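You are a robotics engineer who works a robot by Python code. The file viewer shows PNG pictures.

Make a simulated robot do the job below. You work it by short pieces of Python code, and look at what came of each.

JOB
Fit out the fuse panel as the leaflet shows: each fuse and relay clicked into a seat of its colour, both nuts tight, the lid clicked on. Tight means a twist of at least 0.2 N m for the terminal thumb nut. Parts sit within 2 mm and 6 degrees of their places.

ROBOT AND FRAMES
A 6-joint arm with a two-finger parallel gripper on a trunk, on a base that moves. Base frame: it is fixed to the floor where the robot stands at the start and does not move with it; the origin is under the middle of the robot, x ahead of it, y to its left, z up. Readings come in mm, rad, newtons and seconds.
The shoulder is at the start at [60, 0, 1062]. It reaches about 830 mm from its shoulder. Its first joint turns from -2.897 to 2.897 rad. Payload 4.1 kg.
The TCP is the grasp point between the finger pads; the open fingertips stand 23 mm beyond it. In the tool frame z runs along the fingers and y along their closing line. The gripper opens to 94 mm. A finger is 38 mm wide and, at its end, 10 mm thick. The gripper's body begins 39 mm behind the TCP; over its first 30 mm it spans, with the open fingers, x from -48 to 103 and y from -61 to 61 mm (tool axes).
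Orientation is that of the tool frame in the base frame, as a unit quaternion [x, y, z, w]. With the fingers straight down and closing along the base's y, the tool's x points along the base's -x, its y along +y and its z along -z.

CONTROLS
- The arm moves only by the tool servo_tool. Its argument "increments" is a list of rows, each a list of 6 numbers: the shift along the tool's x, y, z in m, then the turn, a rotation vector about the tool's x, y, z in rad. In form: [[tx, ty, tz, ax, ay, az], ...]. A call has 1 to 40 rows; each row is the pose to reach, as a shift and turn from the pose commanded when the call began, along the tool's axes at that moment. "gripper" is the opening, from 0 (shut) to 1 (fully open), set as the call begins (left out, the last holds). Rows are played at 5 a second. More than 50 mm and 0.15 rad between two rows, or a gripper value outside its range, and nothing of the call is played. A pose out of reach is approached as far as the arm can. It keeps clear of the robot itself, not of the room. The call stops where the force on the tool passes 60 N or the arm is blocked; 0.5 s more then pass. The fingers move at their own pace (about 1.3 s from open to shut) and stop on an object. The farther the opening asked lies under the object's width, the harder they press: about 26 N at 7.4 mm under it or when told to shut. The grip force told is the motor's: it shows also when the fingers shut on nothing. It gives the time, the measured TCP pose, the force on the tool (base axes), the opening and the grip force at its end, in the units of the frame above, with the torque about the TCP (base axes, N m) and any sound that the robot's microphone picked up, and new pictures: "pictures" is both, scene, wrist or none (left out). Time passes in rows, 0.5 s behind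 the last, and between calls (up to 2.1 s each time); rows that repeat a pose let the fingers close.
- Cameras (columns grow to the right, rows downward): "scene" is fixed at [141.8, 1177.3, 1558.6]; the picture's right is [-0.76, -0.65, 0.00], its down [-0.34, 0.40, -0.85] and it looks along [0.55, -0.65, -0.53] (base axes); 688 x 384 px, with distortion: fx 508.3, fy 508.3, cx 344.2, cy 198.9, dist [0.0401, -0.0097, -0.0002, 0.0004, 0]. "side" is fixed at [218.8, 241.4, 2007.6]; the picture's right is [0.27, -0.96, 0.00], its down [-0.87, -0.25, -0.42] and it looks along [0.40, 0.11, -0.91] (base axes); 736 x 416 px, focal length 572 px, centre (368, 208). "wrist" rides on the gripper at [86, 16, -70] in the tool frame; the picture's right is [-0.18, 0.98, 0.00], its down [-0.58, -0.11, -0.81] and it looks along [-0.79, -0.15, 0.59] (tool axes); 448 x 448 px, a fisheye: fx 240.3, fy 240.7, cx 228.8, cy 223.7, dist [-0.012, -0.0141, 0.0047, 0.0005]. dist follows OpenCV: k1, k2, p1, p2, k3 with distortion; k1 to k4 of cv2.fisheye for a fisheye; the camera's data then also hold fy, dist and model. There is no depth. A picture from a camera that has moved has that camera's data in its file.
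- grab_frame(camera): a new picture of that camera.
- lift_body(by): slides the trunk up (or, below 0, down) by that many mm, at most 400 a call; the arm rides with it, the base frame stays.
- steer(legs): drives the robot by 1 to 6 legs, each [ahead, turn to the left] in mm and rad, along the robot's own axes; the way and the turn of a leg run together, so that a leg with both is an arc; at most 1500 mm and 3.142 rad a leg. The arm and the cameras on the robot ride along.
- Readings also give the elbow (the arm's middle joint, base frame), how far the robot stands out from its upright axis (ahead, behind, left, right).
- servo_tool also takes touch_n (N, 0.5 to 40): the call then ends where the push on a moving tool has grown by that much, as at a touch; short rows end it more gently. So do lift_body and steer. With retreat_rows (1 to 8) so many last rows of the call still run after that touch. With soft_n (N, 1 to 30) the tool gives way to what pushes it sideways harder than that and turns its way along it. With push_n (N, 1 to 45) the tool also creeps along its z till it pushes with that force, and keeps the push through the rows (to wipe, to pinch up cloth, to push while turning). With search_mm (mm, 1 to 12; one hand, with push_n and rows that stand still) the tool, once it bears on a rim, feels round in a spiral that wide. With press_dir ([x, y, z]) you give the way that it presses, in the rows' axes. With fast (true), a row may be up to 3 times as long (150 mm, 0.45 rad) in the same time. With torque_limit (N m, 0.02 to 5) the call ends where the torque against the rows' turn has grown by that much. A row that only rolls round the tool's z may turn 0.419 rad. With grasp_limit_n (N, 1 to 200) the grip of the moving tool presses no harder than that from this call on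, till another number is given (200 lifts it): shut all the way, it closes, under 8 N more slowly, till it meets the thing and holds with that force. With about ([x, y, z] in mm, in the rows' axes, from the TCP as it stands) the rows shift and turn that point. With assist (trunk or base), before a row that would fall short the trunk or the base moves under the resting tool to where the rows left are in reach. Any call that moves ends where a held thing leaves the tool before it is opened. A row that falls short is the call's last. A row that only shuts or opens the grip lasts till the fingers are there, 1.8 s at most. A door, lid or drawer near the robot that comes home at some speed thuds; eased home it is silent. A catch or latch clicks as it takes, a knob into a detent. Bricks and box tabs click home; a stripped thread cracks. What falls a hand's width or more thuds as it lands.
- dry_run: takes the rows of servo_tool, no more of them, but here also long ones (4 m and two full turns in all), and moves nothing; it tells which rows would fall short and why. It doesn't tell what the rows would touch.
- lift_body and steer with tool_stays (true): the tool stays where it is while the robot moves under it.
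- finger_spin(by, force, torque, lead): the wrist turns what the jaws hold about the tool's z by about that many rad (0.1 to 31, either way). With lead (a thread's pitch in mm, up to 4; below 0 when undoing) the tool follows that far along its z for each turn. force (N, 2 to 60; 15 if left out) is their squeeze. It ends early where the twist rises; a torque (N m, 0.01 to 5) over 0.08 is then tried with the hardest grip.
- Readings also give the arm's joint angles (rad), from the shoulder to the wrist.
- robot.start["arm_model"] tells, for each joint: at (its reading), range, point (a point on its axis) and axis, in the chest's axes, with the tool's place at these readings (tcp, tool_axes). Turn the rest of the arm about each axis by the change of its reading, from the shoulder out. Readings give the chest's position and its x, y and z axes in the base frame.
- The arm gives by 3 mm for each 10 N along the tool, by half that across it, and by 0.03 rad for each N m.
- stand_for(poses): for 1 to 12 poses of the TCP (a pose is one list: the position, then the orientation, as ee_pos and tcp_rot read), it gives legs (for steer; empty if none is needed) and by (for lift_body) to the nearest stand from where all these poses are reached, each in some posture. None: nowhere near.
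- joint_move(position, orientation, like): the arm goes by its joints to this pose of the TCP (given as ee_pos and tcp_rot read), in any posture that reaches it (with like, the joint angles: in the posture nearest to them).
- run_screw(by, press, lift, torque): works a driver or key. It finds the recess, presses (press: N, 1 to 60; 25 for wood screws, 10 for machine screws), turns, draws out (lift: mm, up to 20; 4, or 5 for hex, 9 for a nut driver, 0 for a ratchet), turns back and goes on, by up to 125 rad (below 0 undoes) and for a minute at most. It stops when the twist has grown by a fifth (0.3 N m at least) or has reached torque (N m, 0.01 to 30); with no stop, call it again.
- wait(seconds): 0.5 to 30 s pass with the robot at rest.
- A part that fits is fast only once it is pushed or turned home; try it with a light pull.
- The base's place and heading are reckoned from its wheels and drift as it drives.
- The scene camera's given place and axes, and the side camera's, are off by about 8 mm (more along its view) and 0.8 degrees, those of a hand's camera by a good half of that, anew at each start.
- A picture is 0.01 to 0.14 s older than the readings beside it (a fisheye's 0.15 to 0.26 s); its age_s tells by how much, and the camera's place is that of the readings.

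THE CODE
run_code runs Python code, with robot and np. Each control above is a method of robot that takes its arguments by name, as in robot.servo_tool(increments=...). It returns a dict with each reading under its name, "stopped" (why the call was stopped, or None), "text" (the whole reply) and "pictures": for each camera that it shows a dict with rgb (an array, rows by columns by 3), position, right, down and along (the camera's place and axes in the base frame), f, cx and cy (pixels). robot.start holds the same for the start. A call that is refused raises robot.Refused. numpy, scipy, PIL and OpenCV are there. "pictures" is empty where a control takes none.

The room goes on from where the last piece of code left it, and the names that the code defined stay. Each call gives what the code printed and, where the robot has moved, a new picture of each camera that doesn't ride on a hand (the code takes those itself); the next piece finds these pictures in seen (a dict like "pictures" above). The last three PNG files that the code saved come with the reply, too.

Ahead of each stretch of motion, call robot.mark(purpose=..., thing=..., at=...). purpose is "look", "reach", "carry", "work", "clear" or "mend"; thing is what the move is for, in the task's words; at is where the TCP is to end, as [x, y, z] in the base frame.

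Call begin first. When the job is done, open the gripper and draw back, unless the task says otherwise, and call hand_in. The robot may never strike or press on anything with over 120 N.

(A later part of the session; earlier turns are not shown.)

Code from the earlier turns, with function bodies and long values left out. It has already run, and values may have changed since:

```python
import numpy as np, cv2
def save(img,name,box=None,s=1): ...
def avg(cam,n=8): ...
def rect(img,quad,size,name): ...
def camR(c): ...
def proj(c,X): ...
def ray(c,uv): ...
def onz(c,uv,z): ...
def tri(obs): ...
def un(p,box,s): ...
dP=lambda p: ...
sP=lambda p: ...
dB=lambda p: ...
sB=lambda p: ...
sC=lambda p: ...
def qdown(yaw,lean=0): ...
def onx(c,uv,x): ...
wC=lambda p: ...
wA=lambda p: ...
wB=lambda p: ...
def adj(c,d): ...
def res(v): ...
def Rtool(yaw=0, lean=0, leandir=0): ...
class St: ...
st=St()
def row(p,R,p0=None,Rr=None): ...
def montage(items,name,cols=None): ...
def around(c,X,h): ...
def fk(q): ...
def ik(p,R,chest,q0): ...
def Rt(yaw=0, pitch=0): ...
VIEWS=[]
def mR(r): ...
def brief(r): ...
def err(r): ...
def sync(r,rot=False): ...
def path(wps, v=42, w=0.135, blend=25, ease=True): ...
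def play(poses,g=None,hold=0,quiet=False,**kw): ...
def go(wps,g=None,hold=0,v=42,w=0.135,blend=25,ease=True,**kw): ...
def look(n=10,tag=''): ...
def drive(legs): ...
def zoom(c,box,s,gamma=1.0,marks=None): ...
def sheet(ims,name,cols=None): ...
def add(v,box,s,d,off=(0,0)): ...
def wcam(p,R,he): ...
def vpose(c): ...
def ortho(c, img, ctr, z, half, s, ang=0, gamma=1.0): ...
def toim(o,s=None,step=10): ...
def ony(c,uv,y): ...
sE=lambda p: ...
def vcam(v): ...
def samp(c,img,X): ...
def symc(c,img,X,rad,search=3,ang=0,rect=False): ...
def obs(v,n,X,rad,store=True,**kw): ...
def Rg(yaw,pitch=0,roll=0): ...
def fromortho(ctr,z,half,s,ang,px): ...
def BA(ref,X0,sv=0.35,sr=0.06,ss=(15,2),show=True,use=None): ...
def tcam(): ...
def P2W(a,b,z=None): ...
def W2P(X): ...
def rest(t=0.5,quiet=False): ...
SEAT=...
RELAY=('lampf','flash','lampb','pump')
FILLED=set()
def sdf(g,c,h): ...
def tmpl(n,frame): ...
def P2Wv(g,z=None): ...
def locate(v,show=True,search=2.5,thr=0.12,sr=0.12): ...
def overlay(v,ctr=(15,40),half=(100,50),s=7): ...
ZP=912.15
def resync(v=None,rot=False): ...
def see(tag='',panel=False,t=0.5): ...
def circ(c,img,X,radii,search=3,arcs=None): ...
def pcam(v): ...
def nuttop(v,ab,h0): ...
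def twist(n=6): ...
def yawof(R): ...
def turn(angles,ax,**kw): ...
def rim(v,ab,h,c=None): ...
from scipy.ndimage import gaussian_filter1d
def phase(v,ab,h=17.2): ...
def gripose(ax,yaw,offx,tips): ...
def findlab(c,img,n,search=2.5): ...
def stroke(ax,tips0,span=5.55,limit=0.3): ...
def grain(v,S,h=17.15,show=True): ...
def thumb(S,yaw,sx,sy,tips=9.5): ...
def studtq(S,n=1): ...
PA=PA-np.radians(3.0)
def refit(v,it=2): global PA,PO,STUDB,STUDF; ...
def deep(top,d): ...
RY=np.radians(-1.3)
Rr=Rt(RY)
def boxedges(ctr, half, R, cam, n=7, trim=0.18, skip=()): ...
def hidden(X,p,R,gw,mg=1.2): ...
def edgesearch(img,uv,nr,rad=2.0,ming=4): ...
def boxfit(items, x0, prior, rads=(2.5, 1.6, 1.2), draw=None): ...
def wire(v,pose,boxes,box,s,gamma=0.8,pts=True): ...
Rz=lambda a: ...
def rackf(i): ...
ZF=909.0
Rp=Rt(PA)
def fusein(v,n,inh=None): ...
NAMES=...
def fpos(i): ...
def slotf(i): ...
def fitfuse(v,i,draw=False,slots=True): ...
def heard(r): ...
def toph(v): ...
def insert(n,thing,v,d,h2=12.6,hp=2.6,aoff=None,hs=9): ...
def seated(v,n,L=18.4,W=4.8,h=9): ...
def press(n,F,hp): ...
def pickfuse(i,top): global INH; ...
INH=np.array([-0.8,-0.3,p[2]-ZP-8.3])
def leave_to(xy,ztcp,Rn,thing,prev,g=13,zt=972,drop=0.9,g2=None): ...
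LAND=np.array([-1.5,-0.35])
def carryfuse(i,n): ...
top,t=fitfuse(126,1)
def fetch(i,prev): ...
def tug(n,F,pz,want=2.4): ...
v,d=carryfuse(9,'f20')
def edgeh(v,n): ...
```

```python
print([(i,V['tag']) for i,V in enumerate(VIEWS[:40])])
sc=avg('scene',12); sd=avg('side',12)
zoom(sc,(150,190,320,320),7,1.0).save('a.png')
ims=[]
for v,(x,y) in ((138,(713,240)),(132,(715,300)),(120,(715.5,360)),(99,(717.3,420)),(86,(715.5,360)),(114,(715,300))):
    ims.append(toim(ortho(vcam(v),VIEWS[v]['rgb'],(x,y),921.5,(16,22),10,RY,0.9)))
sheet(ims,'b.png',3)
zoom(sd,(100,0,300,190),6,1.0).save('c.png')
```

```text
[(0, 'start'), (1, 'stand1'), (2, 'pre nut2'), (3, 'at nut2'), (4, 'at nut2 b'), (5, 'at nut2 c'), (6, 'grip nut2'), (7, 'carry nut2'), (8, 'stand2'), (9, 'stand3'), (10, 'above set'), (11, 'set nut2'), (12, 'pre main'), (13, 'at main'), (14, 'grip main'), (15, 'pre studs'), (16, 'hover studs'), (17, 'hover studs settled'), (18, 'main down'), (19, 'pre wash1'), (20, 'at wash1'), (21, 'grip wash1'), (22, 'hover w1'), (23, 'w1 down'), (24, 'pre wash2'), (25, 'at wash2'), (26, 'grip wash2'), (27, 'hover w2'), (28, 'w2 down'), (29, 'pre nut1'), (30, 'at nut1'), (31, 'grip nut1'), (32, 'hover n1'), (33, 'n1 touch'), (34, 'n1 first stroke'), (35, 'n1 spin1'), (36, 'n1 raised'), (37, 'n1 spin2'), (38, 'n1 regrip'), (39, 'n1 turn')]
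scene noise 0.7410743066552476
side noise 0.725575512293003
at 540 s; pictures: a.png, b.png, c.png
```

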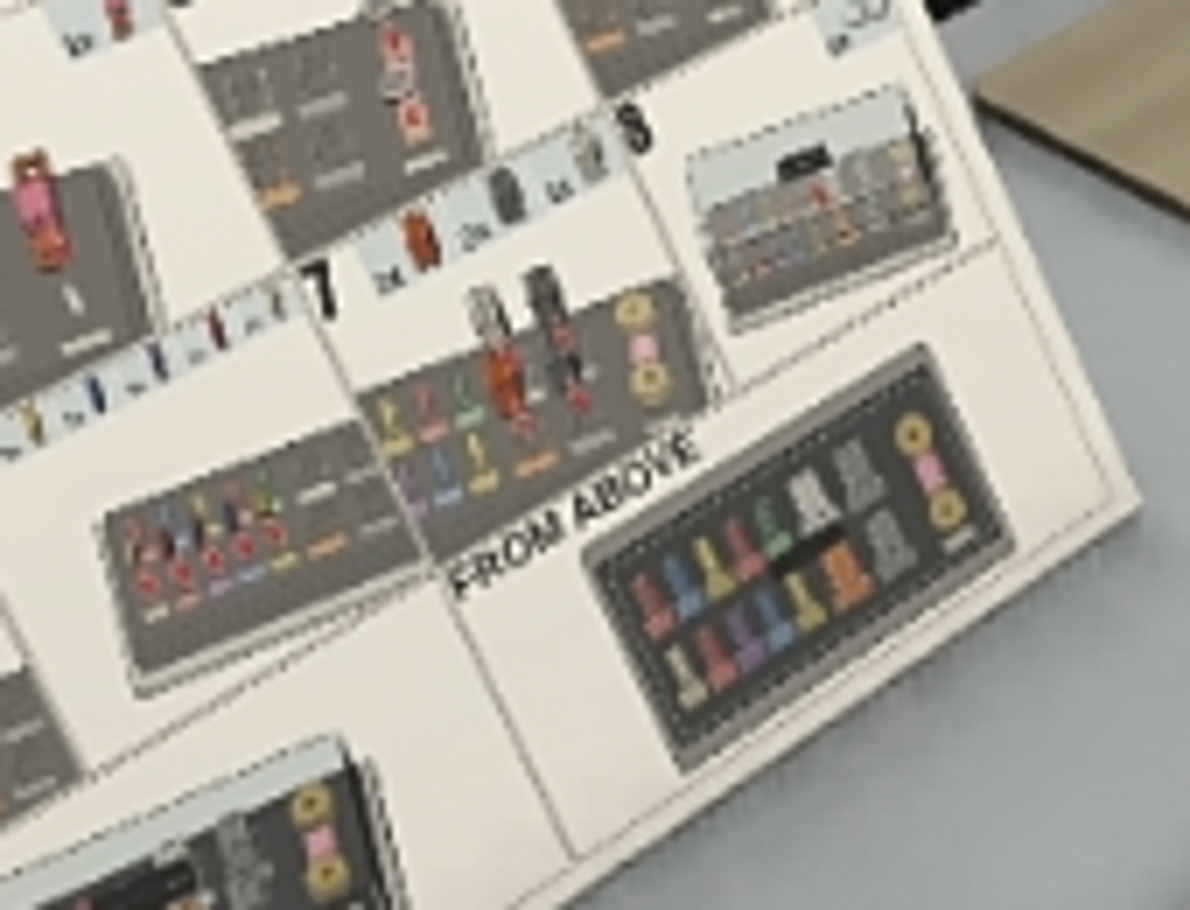

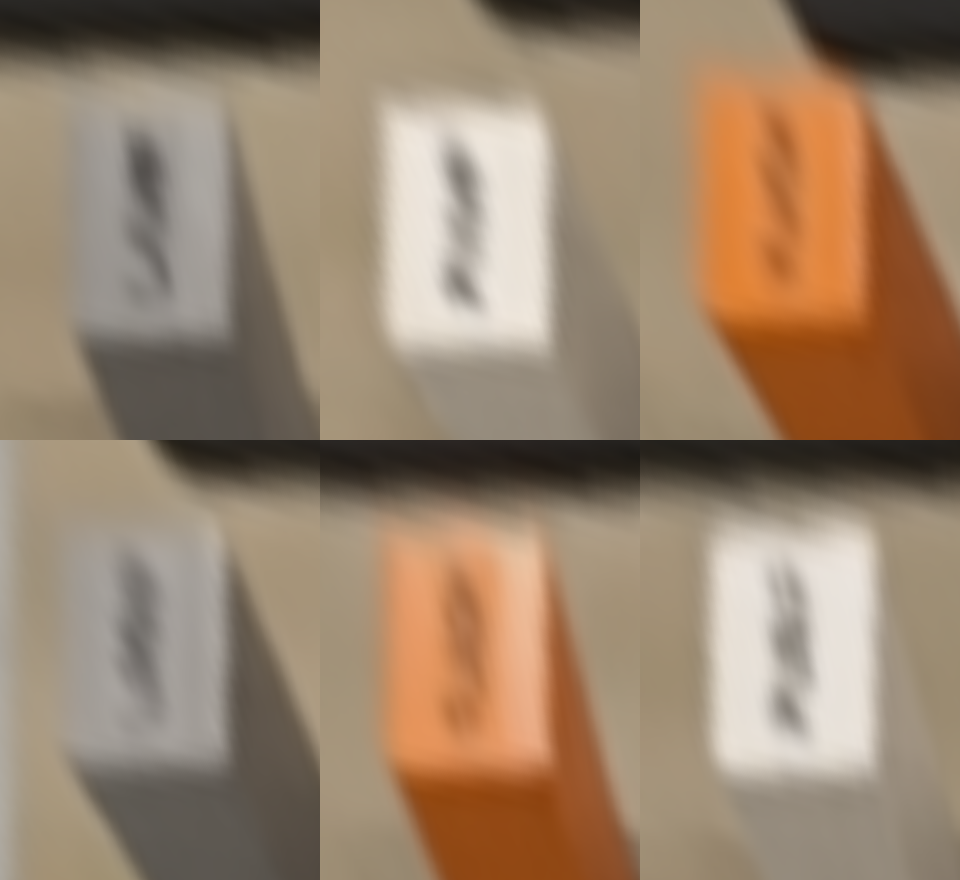

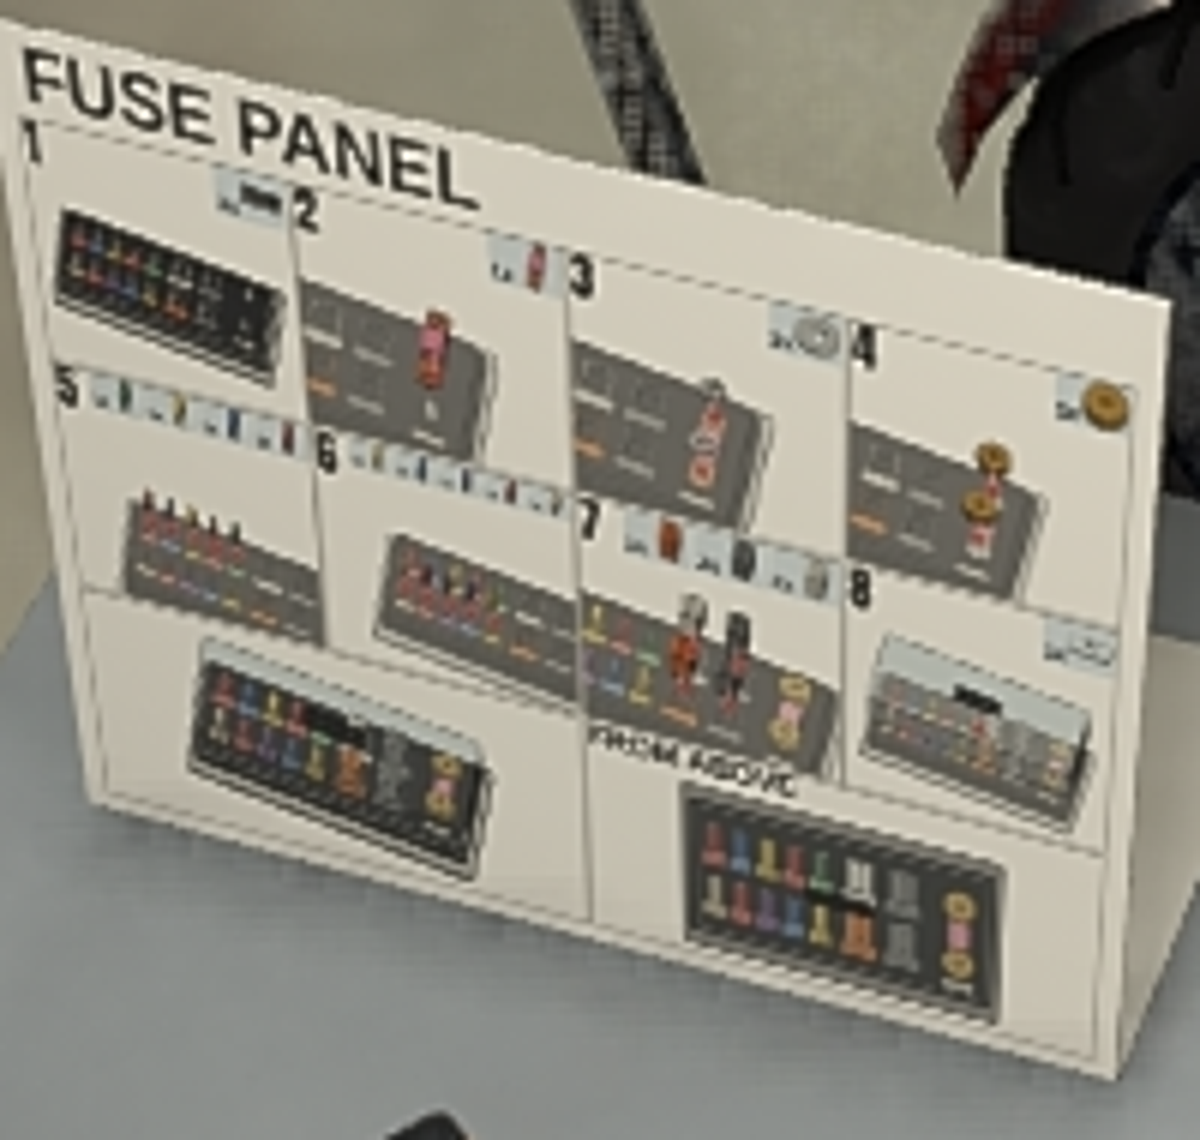

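```python
def relf(i):
    def fn(x):
        R=Rz(np.radians(x[2])); return np.array([x[0],x[1],(x[5]+x[6])/2])-R[:,1]*x[7]*i,np.array([x[3],x[4],x[5]-x[6]])/2,R
    return fn
items=[(v,vpose(VIEWS[v]),relf(i),()) for v in (78,86,93,99,114,120,132,138) for i in range(4)]
RL=boxfit(items,[717.3,420.3,-1.3,22,15,921.7,899.3,60],np.array([3,3,1,2,1,3,3,0.3]),rads=(3,2.5,1.6,1.2)); print(RL,boxfit.rms,boxfit.n)
RNAME=['grey LAMP relay','orange FLASH relay','white PUMP relay','grey LAMP relay']; RGONE=set()
def rpos(i): return relf(i)(RL)[0][:2]
def leave_to(xy,ztcp,Rn,thing,prev,g=13,zt=972,drop=0.9,g2=None):
    robot.mark(purpose='clear',thing=prev,at=[float(st.p[0]),float(st.p[1]),float(zt)])
    r=play([(st.p-[0,0,drop],st.R)],g=g,quiet=True); assert not heard(r),r['text']
    if r['gripper_force']>3 or r['grip_width']<g-5: rest(0.5,True)
    robot.mark(purpose='reach',thing=thing,at=[float(xy[0]),float(xy[1]),float(ztcp-18)])
    p0=st.p.copy(); ps=[(p0+[0,0,d],st.R) for d in (4,12)]; st.p=ps[-1][0].copy()
    hov=np.r_[xy,ztcp]; u=(hov-p0)[:2]; L=np.linalg.norm(u); u/=L
    ps+=path([(np.r_[p0[:2]+u*4,zt-6],st.R),(np.r_[p0[:2]+u*60,zt],st.R),(np.r_[xy-u*70,max(zt-4,ztcp+20)],Rn),(np.r_[xy-u*4,ztcp+14],Rn),(hov,Rn)],v=42,blend=16); st.p=p0
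    return play(ps,hold=1,quiet=True,g=g2)
def fitrel(v,i,draw=False):
    ps=vpose(VIEWS[v])
    def me(x):
        c,h,R=relf(i)(x); return c+[x[8],x[9],0],h,R
    def sl(j):
        def fn(x):
            R=Rz(np.radians(x[2])); return np.array([x[0],x[1],x[6]])-R[:,1]*x[7]*j,np.array([x[3]+1.0,x[4]+0.9,0.01])/2,R
        return fn
    items=[(v,ps,me,())]+[(v,ps,relf(j),()) for j in range(4) if j!=i and j not in RGONE and abs(j-i)<=2]
    items+=[(v,ps,sl(j),((2,-1,-1),(2,-1,1),(2,1,-1),(2,1,1),(0,-1,-1),(0,1,-1),(1,-1,-1),(1,1,-1))) for j in RGONE if abs(j-i)<=2]
    x=boxfit(items,np.r_[RL,0,0],np.array([2,2,.25,RLP,RLP,.6,.6,.01,.3,.3]),rads=(3,2.2,1.5,1.2))
    c,h,R=me(x); top=c+[0,0,h[2]]; t=ps[1].T@(top-ps[0])
    print('relay',i,'top',top,'own off',x[8:],'dims',x[3:7],'rms',round(boxfit.rms,2),boxfit.n,'in tool',t)
    if draw: return top,t,wire(v,ps,[f(x) for _,_,f,_ in items],(30,90,420,260),3)
    return top,t
RLP=0.5
# the jaws open only to 13 mm beside the neighbouring fuse, and wider once clear
robot.mark(purpose='clear',thing=NAMES[9],at=[float(st.p[0]),float(st.p[1]),972.])
r=play([(st.p-[0,0,0.6],st.R)],g=13,quiet=True); print(r['grip_width'],heard(r))
xy=rpos(2)+[1.0,0]; hov=np.r_[xy,RL[5]+23+8]
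robot.mark(purpose='reach',thing=RNAME[2],at=[float(xy[0]),float(xy[1]),float(RL[5]+11)])
p0=st.p.copy(); ps=[(p0+[0,0,d],st.R) for d in (6,18)]; st.p=ps[-1][0].copy(); u=(hov-p0)[:2]; u/=np.linalg.norm(u)
ps+=path([(np.r_[p0[:2]+u*4,968],st.R),(np.r_[p0[:2]+u*60,976],st.R),(np.r_[xy-u*70,974],Rr),(np.r_[xy-u*4,hov[2]+14],Rr),(hov,Rr)],v=42,blend=16); st.p=p0
r=play(ps,hold=1,g=15.9,quiet=True) if False else None
play(ps[:3],quiet=True) if False else None
print(len(ps))
```

```text
[717.24 420.74  -1.36  21.88  15.89 921.41 899.74  59.99] 0.4117835756879454 600
12.9 []
15
at 540 s; pictures: scene, side
```

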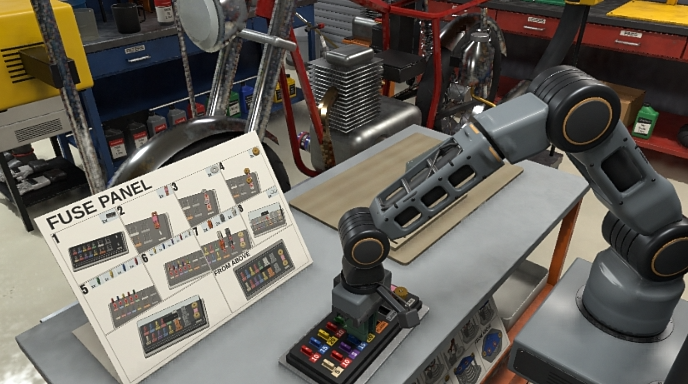

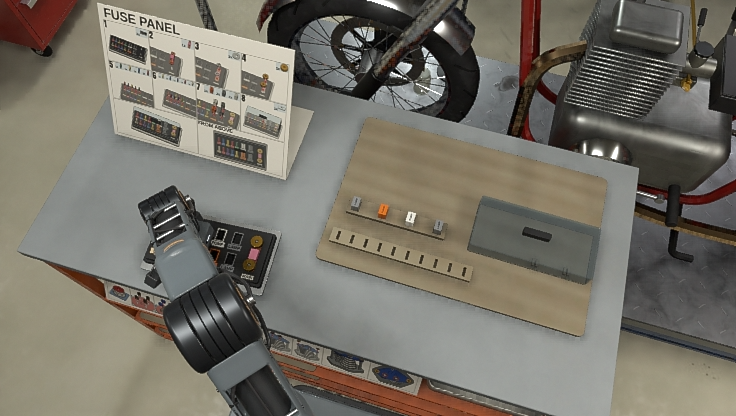

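```python
r=play([(st.p+[0,0,d],st.R) for d in (4,12,20)],quiet=True)
p0=st.p.copy()
r=go([(np.r_[p0[:2]+u*30,976],st.R),(np.r_[xy-u*70,974],Rr),(np.r_[xy-u*4,hov[2]+14],Rr),(hov,Rr)],g=26,v=42,blend=16,hold=1)
st.p=st.p-[1.0,0,0]
v=see('R2 hover'); top,t,im=fitrel(v,2,True); im.save('a.png')
```

```text
time_s: 544.5 | ee_pos: [712.4, 297.7, 949.8] | wrist_force: [-0.4, -0.1, 0.6] | torque: [0.01, -0.02, 0.03] | grip_width: 26.0 | gripper_force: 0.1 | joint angles: [0.058, 0.634, 0.0, 1.55, 0.005, 0.963, -0.042] | joints allow a turn about the tool's z of: [2.967, -2.967] | robot x, y, heading: [145.4, 331.2, -0.009]
   err [-2.99 -3.1  -2.61] [ 0.23  0.34 -0.19]
view 144 R2 hover cam in tool [ 84.2   17.11 -71.43]
FK [712.96 298.87 950.76] vs cmd [-1.43 -1.92 -1.66] [ 0.26  0.35 -0.27] ee [-2.09 -2.9  -2.51] F [-0.4, -0.64, 0.21]
relay 2 top [714.07 300.97 920.89] own off [-0.12  0.1 ] dims [ 22.8   15.87 920.89 898.26] rms 0.36 241 in tool [-1.25  2.   29.87]
at 545 s; pictures: scene, side, a.png
```

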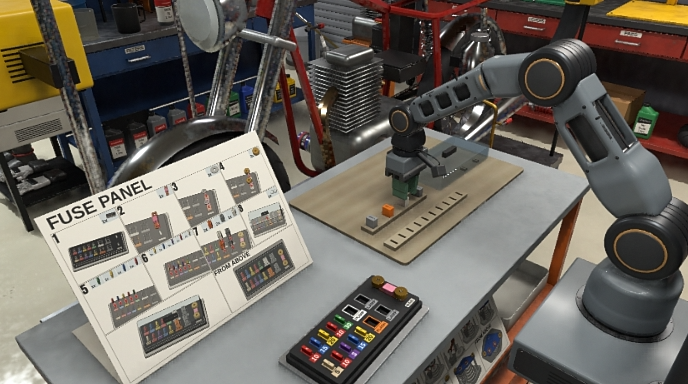

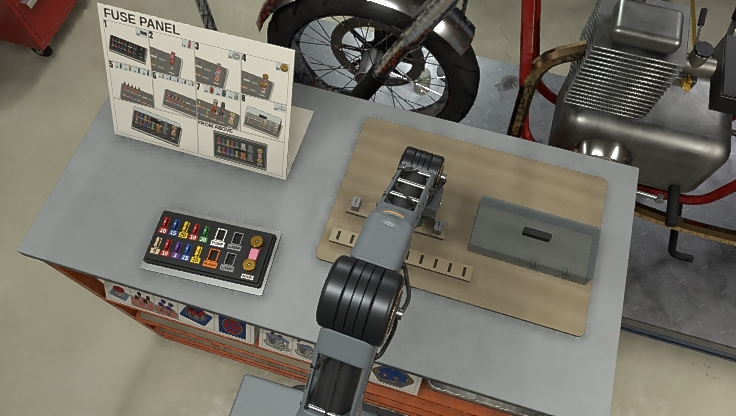

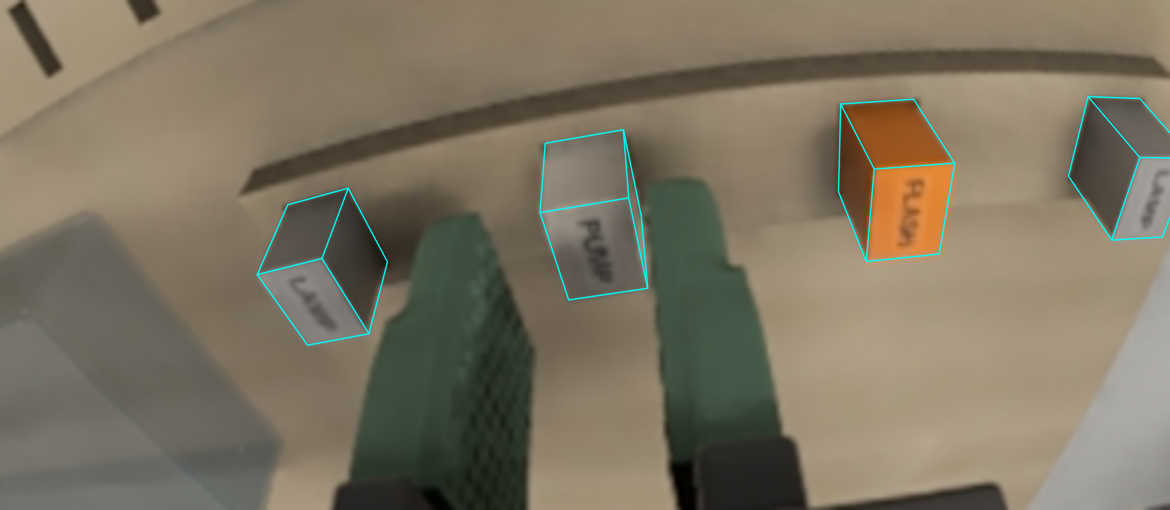

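```python
RL[3:7]=22.7,15.8,921.1,898.6; RL[0]-=0.3; RLP=0.2
def pickrel(i,top):
    global INH
    p=vpose(VIEWS[-1])[0]; st.p=0.6*p+0.4*st.p; tg=top+Rr@[0,0.3,0]+[0,0,9.3]
    play([(np.r_[st.p[:2]+0.6*(tg[:2]-st.p[:2]),st.p[2]-3],Rr),(np.r_[tg[:2],tg[2]+12.5],Rr),(np.r_[tg[:2],tg[2]+6],Rr),(np.r_[tg[:2],tg[2]+1.5],Rr),(tg,Rr)],hold=1,quiet=True)
    v=see('straddle R%d'%i); top,t,im=fitrel(v,i,True); im.save('a.png')
    assert abs(t[0])<2.2 and abs(t[1]+0.3)<1.6 and 7.5<t[2]<11, t
    st.p=0.6*vpose(VIEWS[v])[0]+0.4*st.p; r=play([(st.p,st.R)],g=0,quiet=True); print('grip',r['grip_width'],r['gripper_force'],r['mean force'])
    assert 13.5<r['grip_width']<16.5
    INH=np.array([t[0],-0.3,t[2]]); RGONE.add(i)
ROFF=np.array([-0.3,0.0])
def carryrel(i,n,h1=36.0):
    seat=P2W(*(np.array(SEAT[n])+ROFF+LAND+[INH[0],0.3]))
    robot.mark(purpose='carry',thing=RNAME[i],at=[float(seat[0]),float(seat[1]),float(ZP+INH[2]+21)])
    p0=st.p.copy(); ps=[(p0+[0,0,d],st.R) for d in (2,7,16)]
    st.p=ps[-1][0].copy(); hov=np.r_[seat[:2],ZP+INH[2]+h1+7.2]; u=(hov-p0)[:2]; u/=np.linalg.norm(u)
    ps+=path([(np.r_[p0[:2]+u*1,980],st.R),(np.r_[p0[:2]+u*70,994],Rp),(np.r_[hov[:2]-u*60,996],Rp),(np.r_[hov[:2],990],Rp),(hov,Rp)],v=42,blend=14); st.p=p0
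    r=play(ps,quiet=True); assert not r['stopped'] and not heard(r) and r['grip_width']>13,r['text']
    r=play([(hov-[0,0,z],Rp) for z in (2.5,5,7.2)],touch_n=4,quiet=True); assert not r['stopped'],r['text']
    v=see(n+' near',True); return v,fusein(v,n)-ROFF
pickrel(2,top)
v,d=carryrel(2,'pump')
zoom(VIEWS[v],(100,80,400,260),3.5,0.8).save('b.png')
zoom(VIEWS[v],(170,120,280,220),10,0.7).save('c.png')
```

```text
view 145 straddle R2 cam in tool [ 85.83  18.46 -69.81]
FK [714.42 299.78 929.88] vs cmd [ 0.34 -1.49 -0.31] [ 0.25  0.29 -0.28] ee [-0.08 -1.97 -0.19] F [-0.1, 0.42, -0.35]
relay 2 top [714.58 300.65 921.58] own off [0.19 0.09] dims [ 22.63  15.84 921.58 899.03] rms 0.41 242 in tool [-0.18  0.84  8.31]
grip 14.9 25.6 [0.18, 0.13, 0.11]
view 146 pump near cam in tool [ 85.64  16.08 -69.53]
view 146 n 14 rms px 0.13 vs FK [ 0.64 -0.14 -0.1 ] [ 0.02 -0.2   0.07] pos [570.66 671.48 957.47] vs cmd [1.35 1.36 1.01] [0.13 0.02 0.06]
fuse vs seat [-0.38  1.01] TCP h 45.32 top h 37.01 tips 22.32 rot [0.13 0.02 0.06]
at 553 s; pictures: scene, side, a.png, b.png, c.png
```

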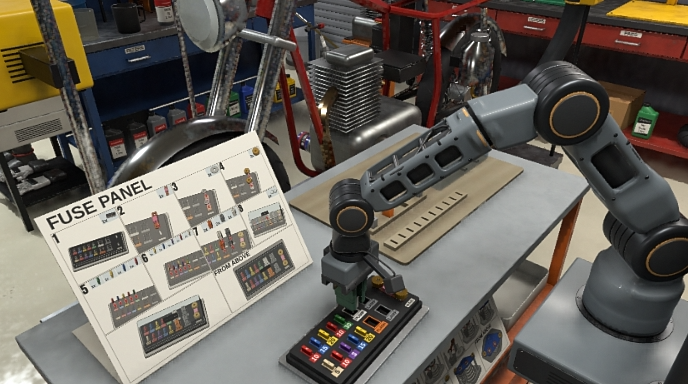

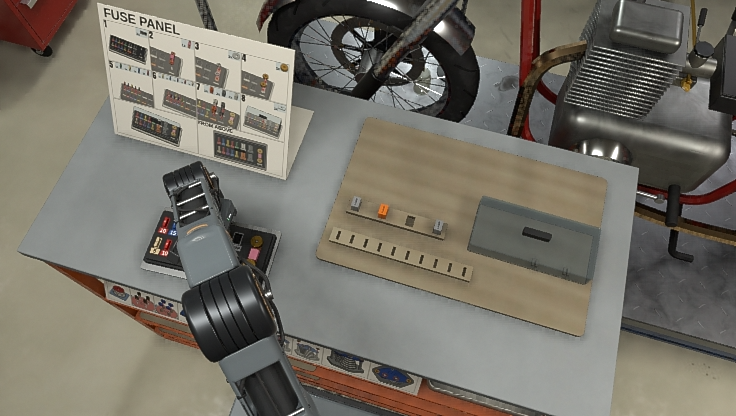

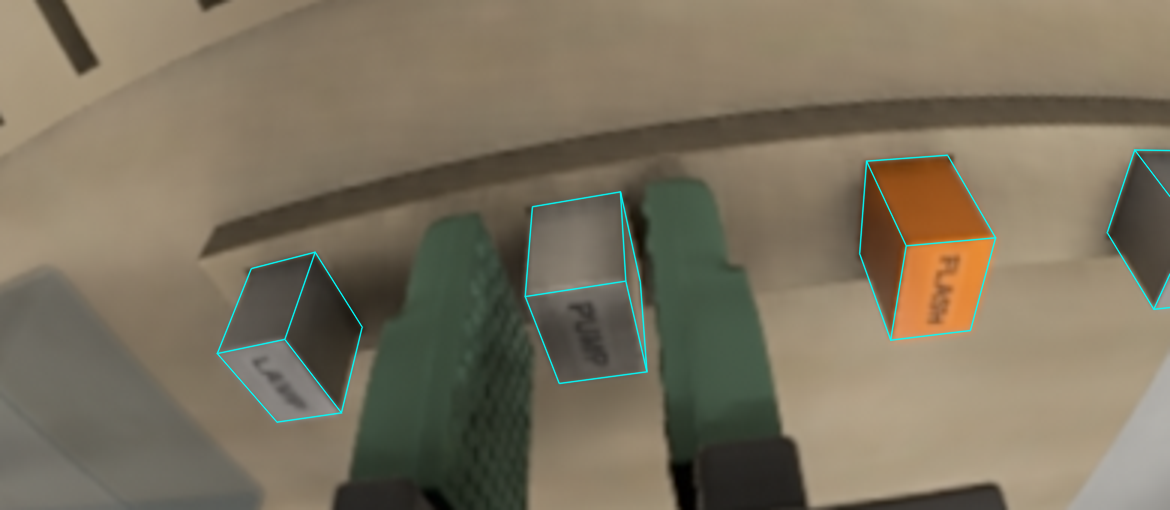

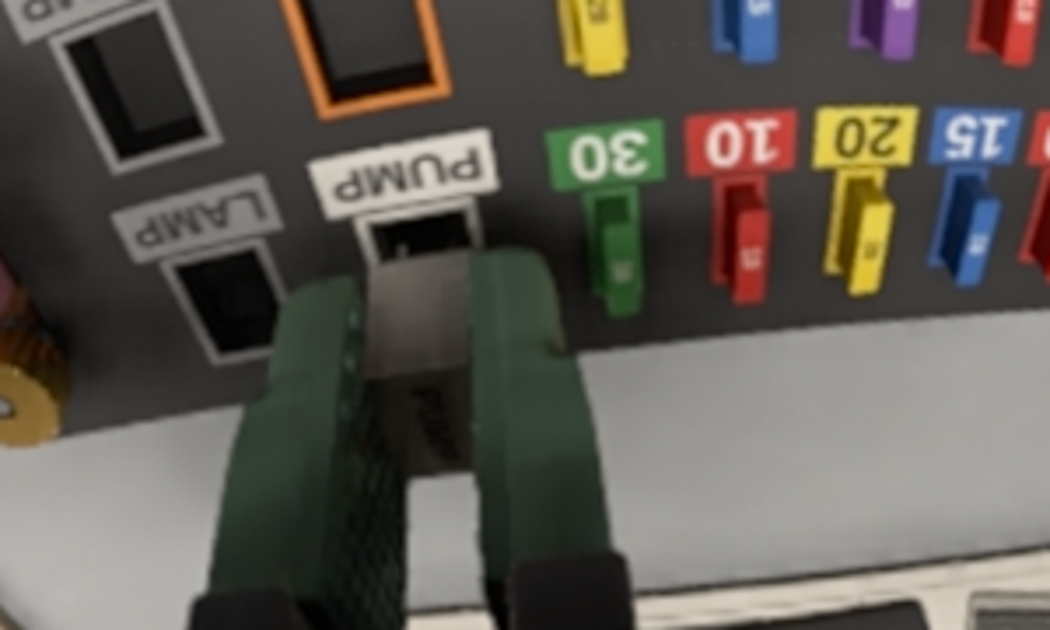

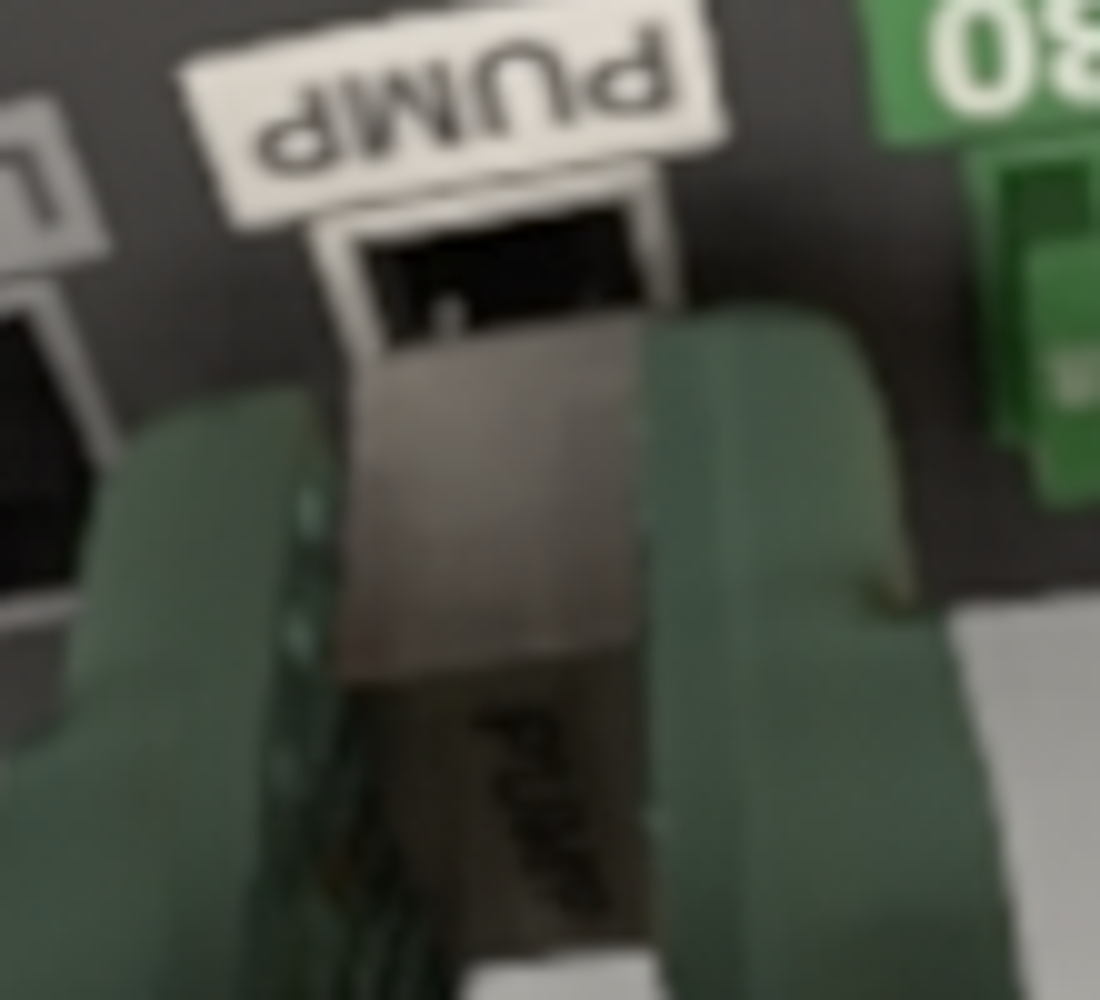

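```python
def inhand(v):
    fn=lambda x:(np.array([x[0],x[1],x[2]+x[3]/2]),np.array([22.7,15.8,x[3]])/2,np.eye(3))
    x=boxfit([(v,(np.zeros(3),np.eye(3)),fn,())],[INH[0],-0.3,INH[2],25],np.array([.5,.3,.5,4]),rads=(4,2.5,1.5)); print('in hand',x,round(boxfit.rms,2),boxfit.n); return x
inhand(v)
n='pump'; R2=Rz(PA)[:2,:2]
resync(); p0=st.p.copy(); q=p0[:2]-R2@d*0.9
robot.mark(purpose='work',thing=RNAME[2],at=[float(q[0]),float(q[1]),float(ZP+INH[2]+21)])
zs=np.r_[p0[2]-0.8,np.linspace(p0[2]-2.5,ZP+INH[2]+24,6)]
r=play([(np.r_[q,z],Rp) for z in zs],touch_n=7,quiet=True); print('enter',r['stopped'],r['wrist_force'],heard(r))
v=see(n+' in',True); d=fusein(v,n)-ROFF; F=np.array(st.last['mean force']); print('F',F)
zoom(VIEWS[v],(170,120,280,220),10,0.7).save('c.png')
```

```text
in hand [-0.3  -0.47  8.67 25.33] 0.17 20
enter None [-0.5, -1.1, 6.7] []
view 147 pump in cam in tool [ 85.6   16.88 -70.73]
view 147 n 13 rms px 0.14 vs FK [ 0.17 -0.37  0.04] [ 0.03 -0.27  0.16] pos [570.92 670.56 947.57] vs cmd [ 0.14 -0.02  3.11] [ 0.19 -0.09  0.04]
fuse vs seat [-0.11  0.1 ] TCP h 35.42 top h 27.11 tips 12.42 rot [ 0.19 -0.09  0.04]
F [-0.51 -0.72  6.75]
at 555 s; pictures: scene, side, c.png
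```

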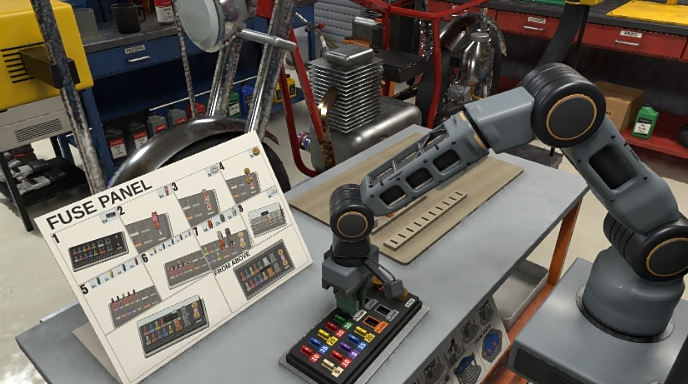

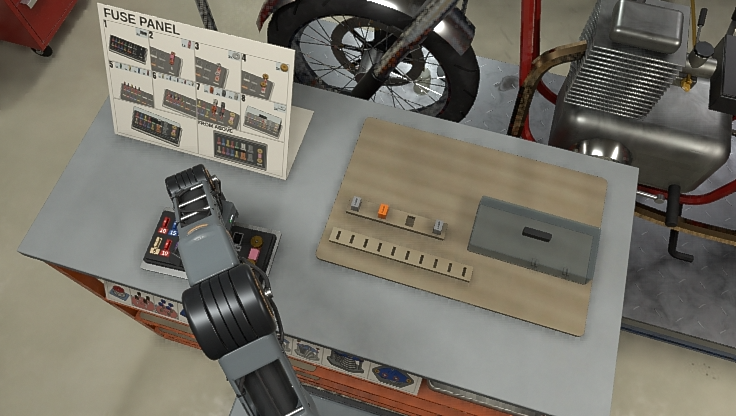

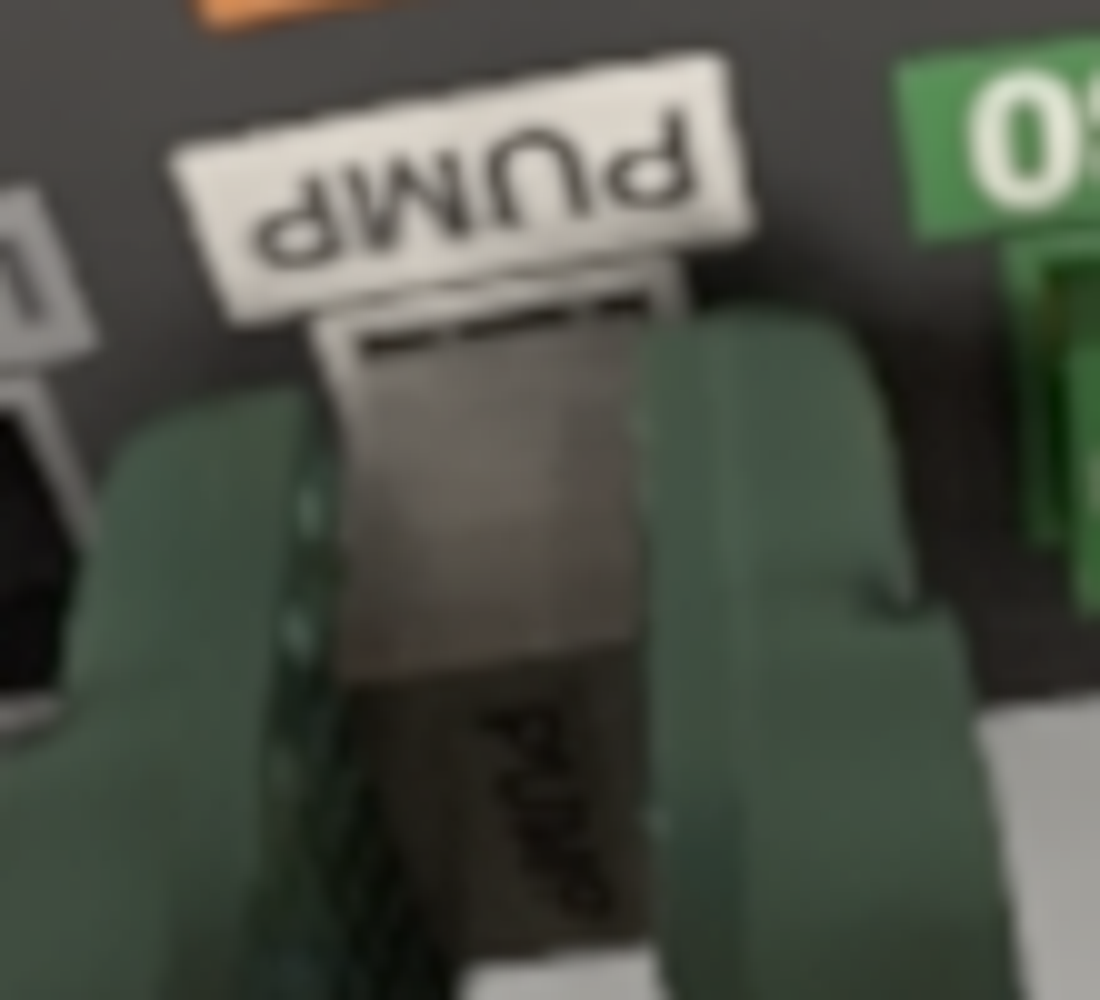

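```python
def press(n,F,hp,rel=False):
    p0=st.p.copy(); dd=p0[2]-(ZP+INH[2]+hp); lat=np.clip(F[:2]*0.3,-1.2,1.2)
    r=play([(p0+np.r_[lat,-z*dd],Rp) for z in (0.24,0.48,0.72,0.9,1.0)],hold=2,quiet=True); hd=heard(r)
    c=look(n=5,tag=n+' pressed'); v=len(VIEWS)-1; locate(v,show=False); fusein(v,n); print('press',r['mean force'],hd,r['stopped'])
    if n in RELAY: inhand(v)
    if not hd: return False
    return tug(n,r['mean force'][2],VIEWS[v]['pose'][0][2])
print(press('pump',F,13.0))
zoom(VIEWS[-1],(170,120,280,220),10,0.7).save('c.png')
```

```text
view 148 pump pressed cam in tool [ 85.45  17.81 -70.4 ]
fuse vs seat [-0.07 -0.02] TCP h 29.59 top h 21.29 tips 6.59 rot [ 0.27 -0.16  0.06]
press [-1.35, -1.91, 15.09] ['heard: snap'] None
in hand [-0.13 -0.3   8.58 25.22] 0.18 20
view 149 pump pull cam in tool [ 85.1   16.81 -70.26]
pull [ 0.1  -0.4  -0.21] [] rose 0.04
view 150 pump pull cam in tool [ 85.    16.7  -70.36]
pull [ 0.15 -0.57 -2.96] [] rose 0.02
True
at 558 s; pictures: scene, side, c.png
```

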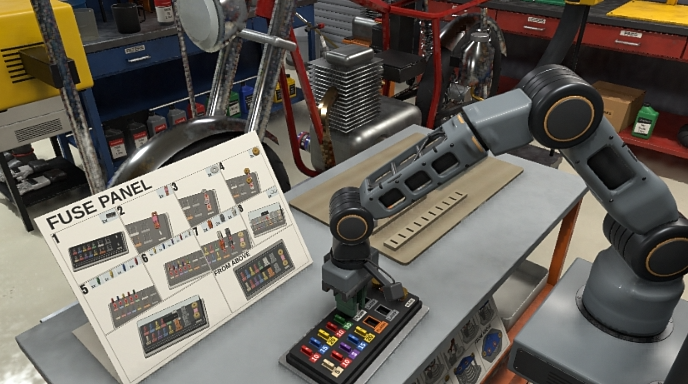

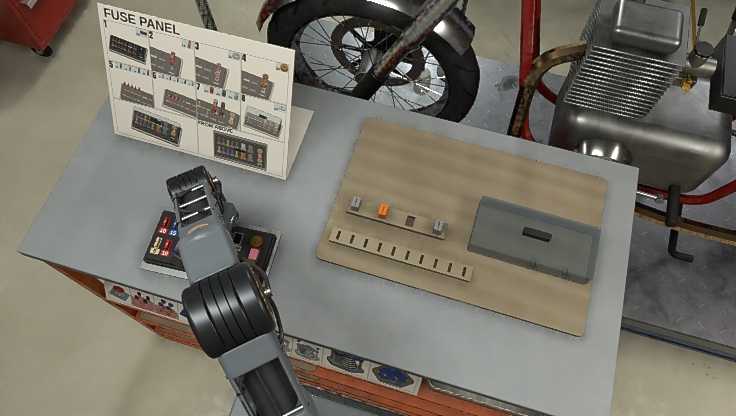

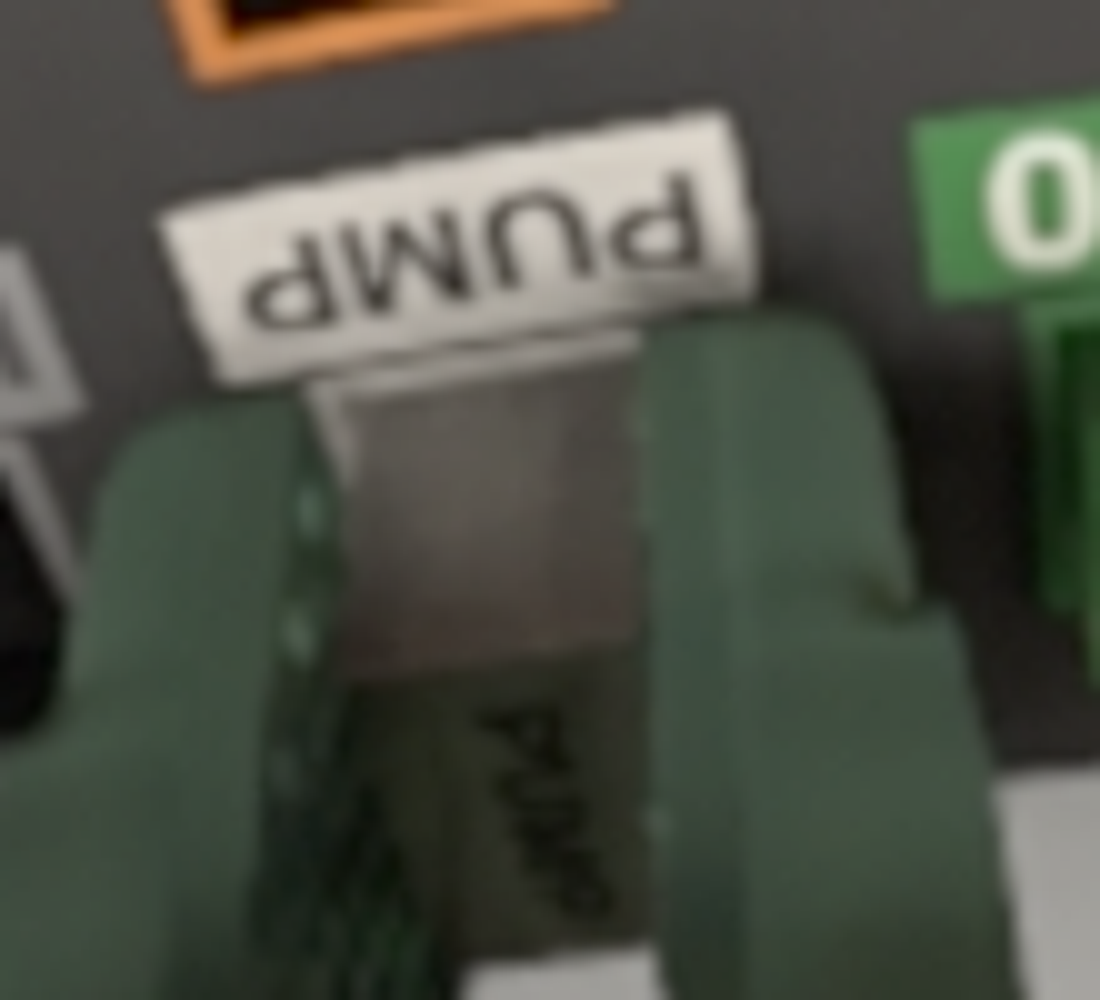

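```python
def fetchrel(i,prev):
    r=leave_to(rpos(i)+[1.3,0],RL[5]+23+8,Rr,RNAME[i],prev,g=24,zt=980); assert not r['stopped'] and not heard(r),r['text']
    st.p=st.p-[1.3,0,0]
    v=see('R%d hover'%i); top,t=fitrel(v,i)
    assert abs(t[0])<4.5 and abs(t[1])<4
    pickrel(i,top)
def insrel(n,i,v):
    x=inhand(v)
    if boxfit.rms<0.35 and abs(x[0]-INH[0])<1.2: INH[0]=0.5*(INH[0]+x[0]+0.15)
    d=fusein(v,n)-ROFF; R2=Rz(PA)[:2,:2]
    if abs(d).max()>2.6: print('too far off'); return False
    resync(); p0=st.p.copy(); q=p0[:2]-R2@d*0.9
    robot.mark(purpose='work',thing=RNAME[i],at=[float(q[0]),float(q[1]),float(ZP+INH[2]+21.3)])
    zs=np.r_[p0[2]-0.8,np.linspace(p0[2]-2.5,ZP+INH[2]+24.8,6)]
    r=play([(np.r_[q,z],Rp) for z in zs],touch_n=9,quiet=True); print('enter',r['stopped'],r['wrist_force'],heard(r))
    v=see(n+' in',True); d=fusein(v,n)-ROFF; F=np.array(st.last['mean force']); print('F',F)
    if toph(v)>28.6 or abs(d).max()>0.9: print('not in'); return False
    if r['stopped']: resync(); st.p[2]-=0.45*max(F[2],0)
    return press(n,F,13.0)
tug.__defaults__=(4.0,); ROFF=np.array([-0.15,0.0])
fetchrel(3,RNAME[2])
v,d=carryrel(3,'lampb')
zoom(VIEWS[v],(100,80,400,260),3.5,0.8).save('b.png')
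print(insrel('lampb',3,v))
```

```text
view 151 R3 hover cam in tool [ 85.99  17.1  -68.92]
FK [712.44 240.96 950.05] vs cmd [-0.22  0.14 -2.05] [0.34 0.02 0.01] ee [-0.47  0.38 -1.7 ] F [0.28, -0.23, -0.06]
relay 3 top [714.14 241.   921.8 ] own off [-0.79 -0.17] dims [ 22.94  15.87 921.8  899.54] rms 0.37 148 in tool [-1.7  -0.09 28.24]
view 152 straddle R3 cam in tool [ 85.08  16.52 -69.23]
FK [713.44 239.7  929.83] vs cmd [-0.71 -1.6  -1.27] [ 0.36  0.19 -0.01] ee [-1.64 -1.4  -0.1 ] F [-0.31, -0.01, 0.14]
relay 3 top [713.4  240.65 921.3 ] own off [-0.81 -0.16] dims [ 22.87  16.07 921.3  899.05] rms 0.36 144 in tool [0.03 0.89 8.54]
grip 15.2 26.1 [-0.08, 0.31, -0.05]
view 153 lampb near cam in tool [ 85.62  15.08 -69.98]
view 153 n 10 rms px 0.12 vs FK [-0.01 -0.23 -0.24] [-0.04 -0.22  0.1 ] pos [572.91 634.7  958.26] vs cmd [1.24 0.5  1.57] [ 0.27 -0.09 -0.1 ]
fuse vs seat [-0.33  0.22] TCP h 46.11 top h 37.57 tips 23.11 rot [ 0.27 -0.09 -0.1 ]
in hand [-0.04 -0.36  8.72 25.19] 0.14 20
fuse vs seat [-0.36  0.22] TCP h 46.11 top h 37.57 tips 23.11 rot [ 0.27 -0.09 -0.1 ]
enter None [-3.2, -1.9, 6.9] []
view 154 lampb in cam in tool [ 85.37  16.83 -70.53]
view 154 n 10 rms px 0.13 vs FK [-0.03 -1.16 -0.2 ] [-0.07 -0.17  0.1 ] pos [573.44 634.21 947.7 ] vs cmd [ 0.32 -0.3   2.21] [ 0.15  0.04 -0.1 ]
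fuse vs seat [ 0.06 -0.35] TCP h 35.55 top h 27.01 tips 12.55 rot [ 0.15  0.04 -0.1 ]
F [-2.62 -2.46  5.18]
view 155 lampb pressed cam in tool [ 86.25  16.35 -67.96]
fuse vs seat [ 0.02 -0.36] TCP h 29.52 top h 20.98 tips 6.52 rot [ 0.51 -0.42 -0.08]
press [0.03, 0.22, 17.8] ['heard: snap'] None
in hand [-0.03 -0.3   8.72 25.27] 0.13 20
view 156 lampb pull cam in tool [ 85.73  16.03 -68.52]
pull [ 3.32  0.05 -4.13] [] rose 0.09
True
at 576 s; pictures: scene, side, a.png, b.png
```

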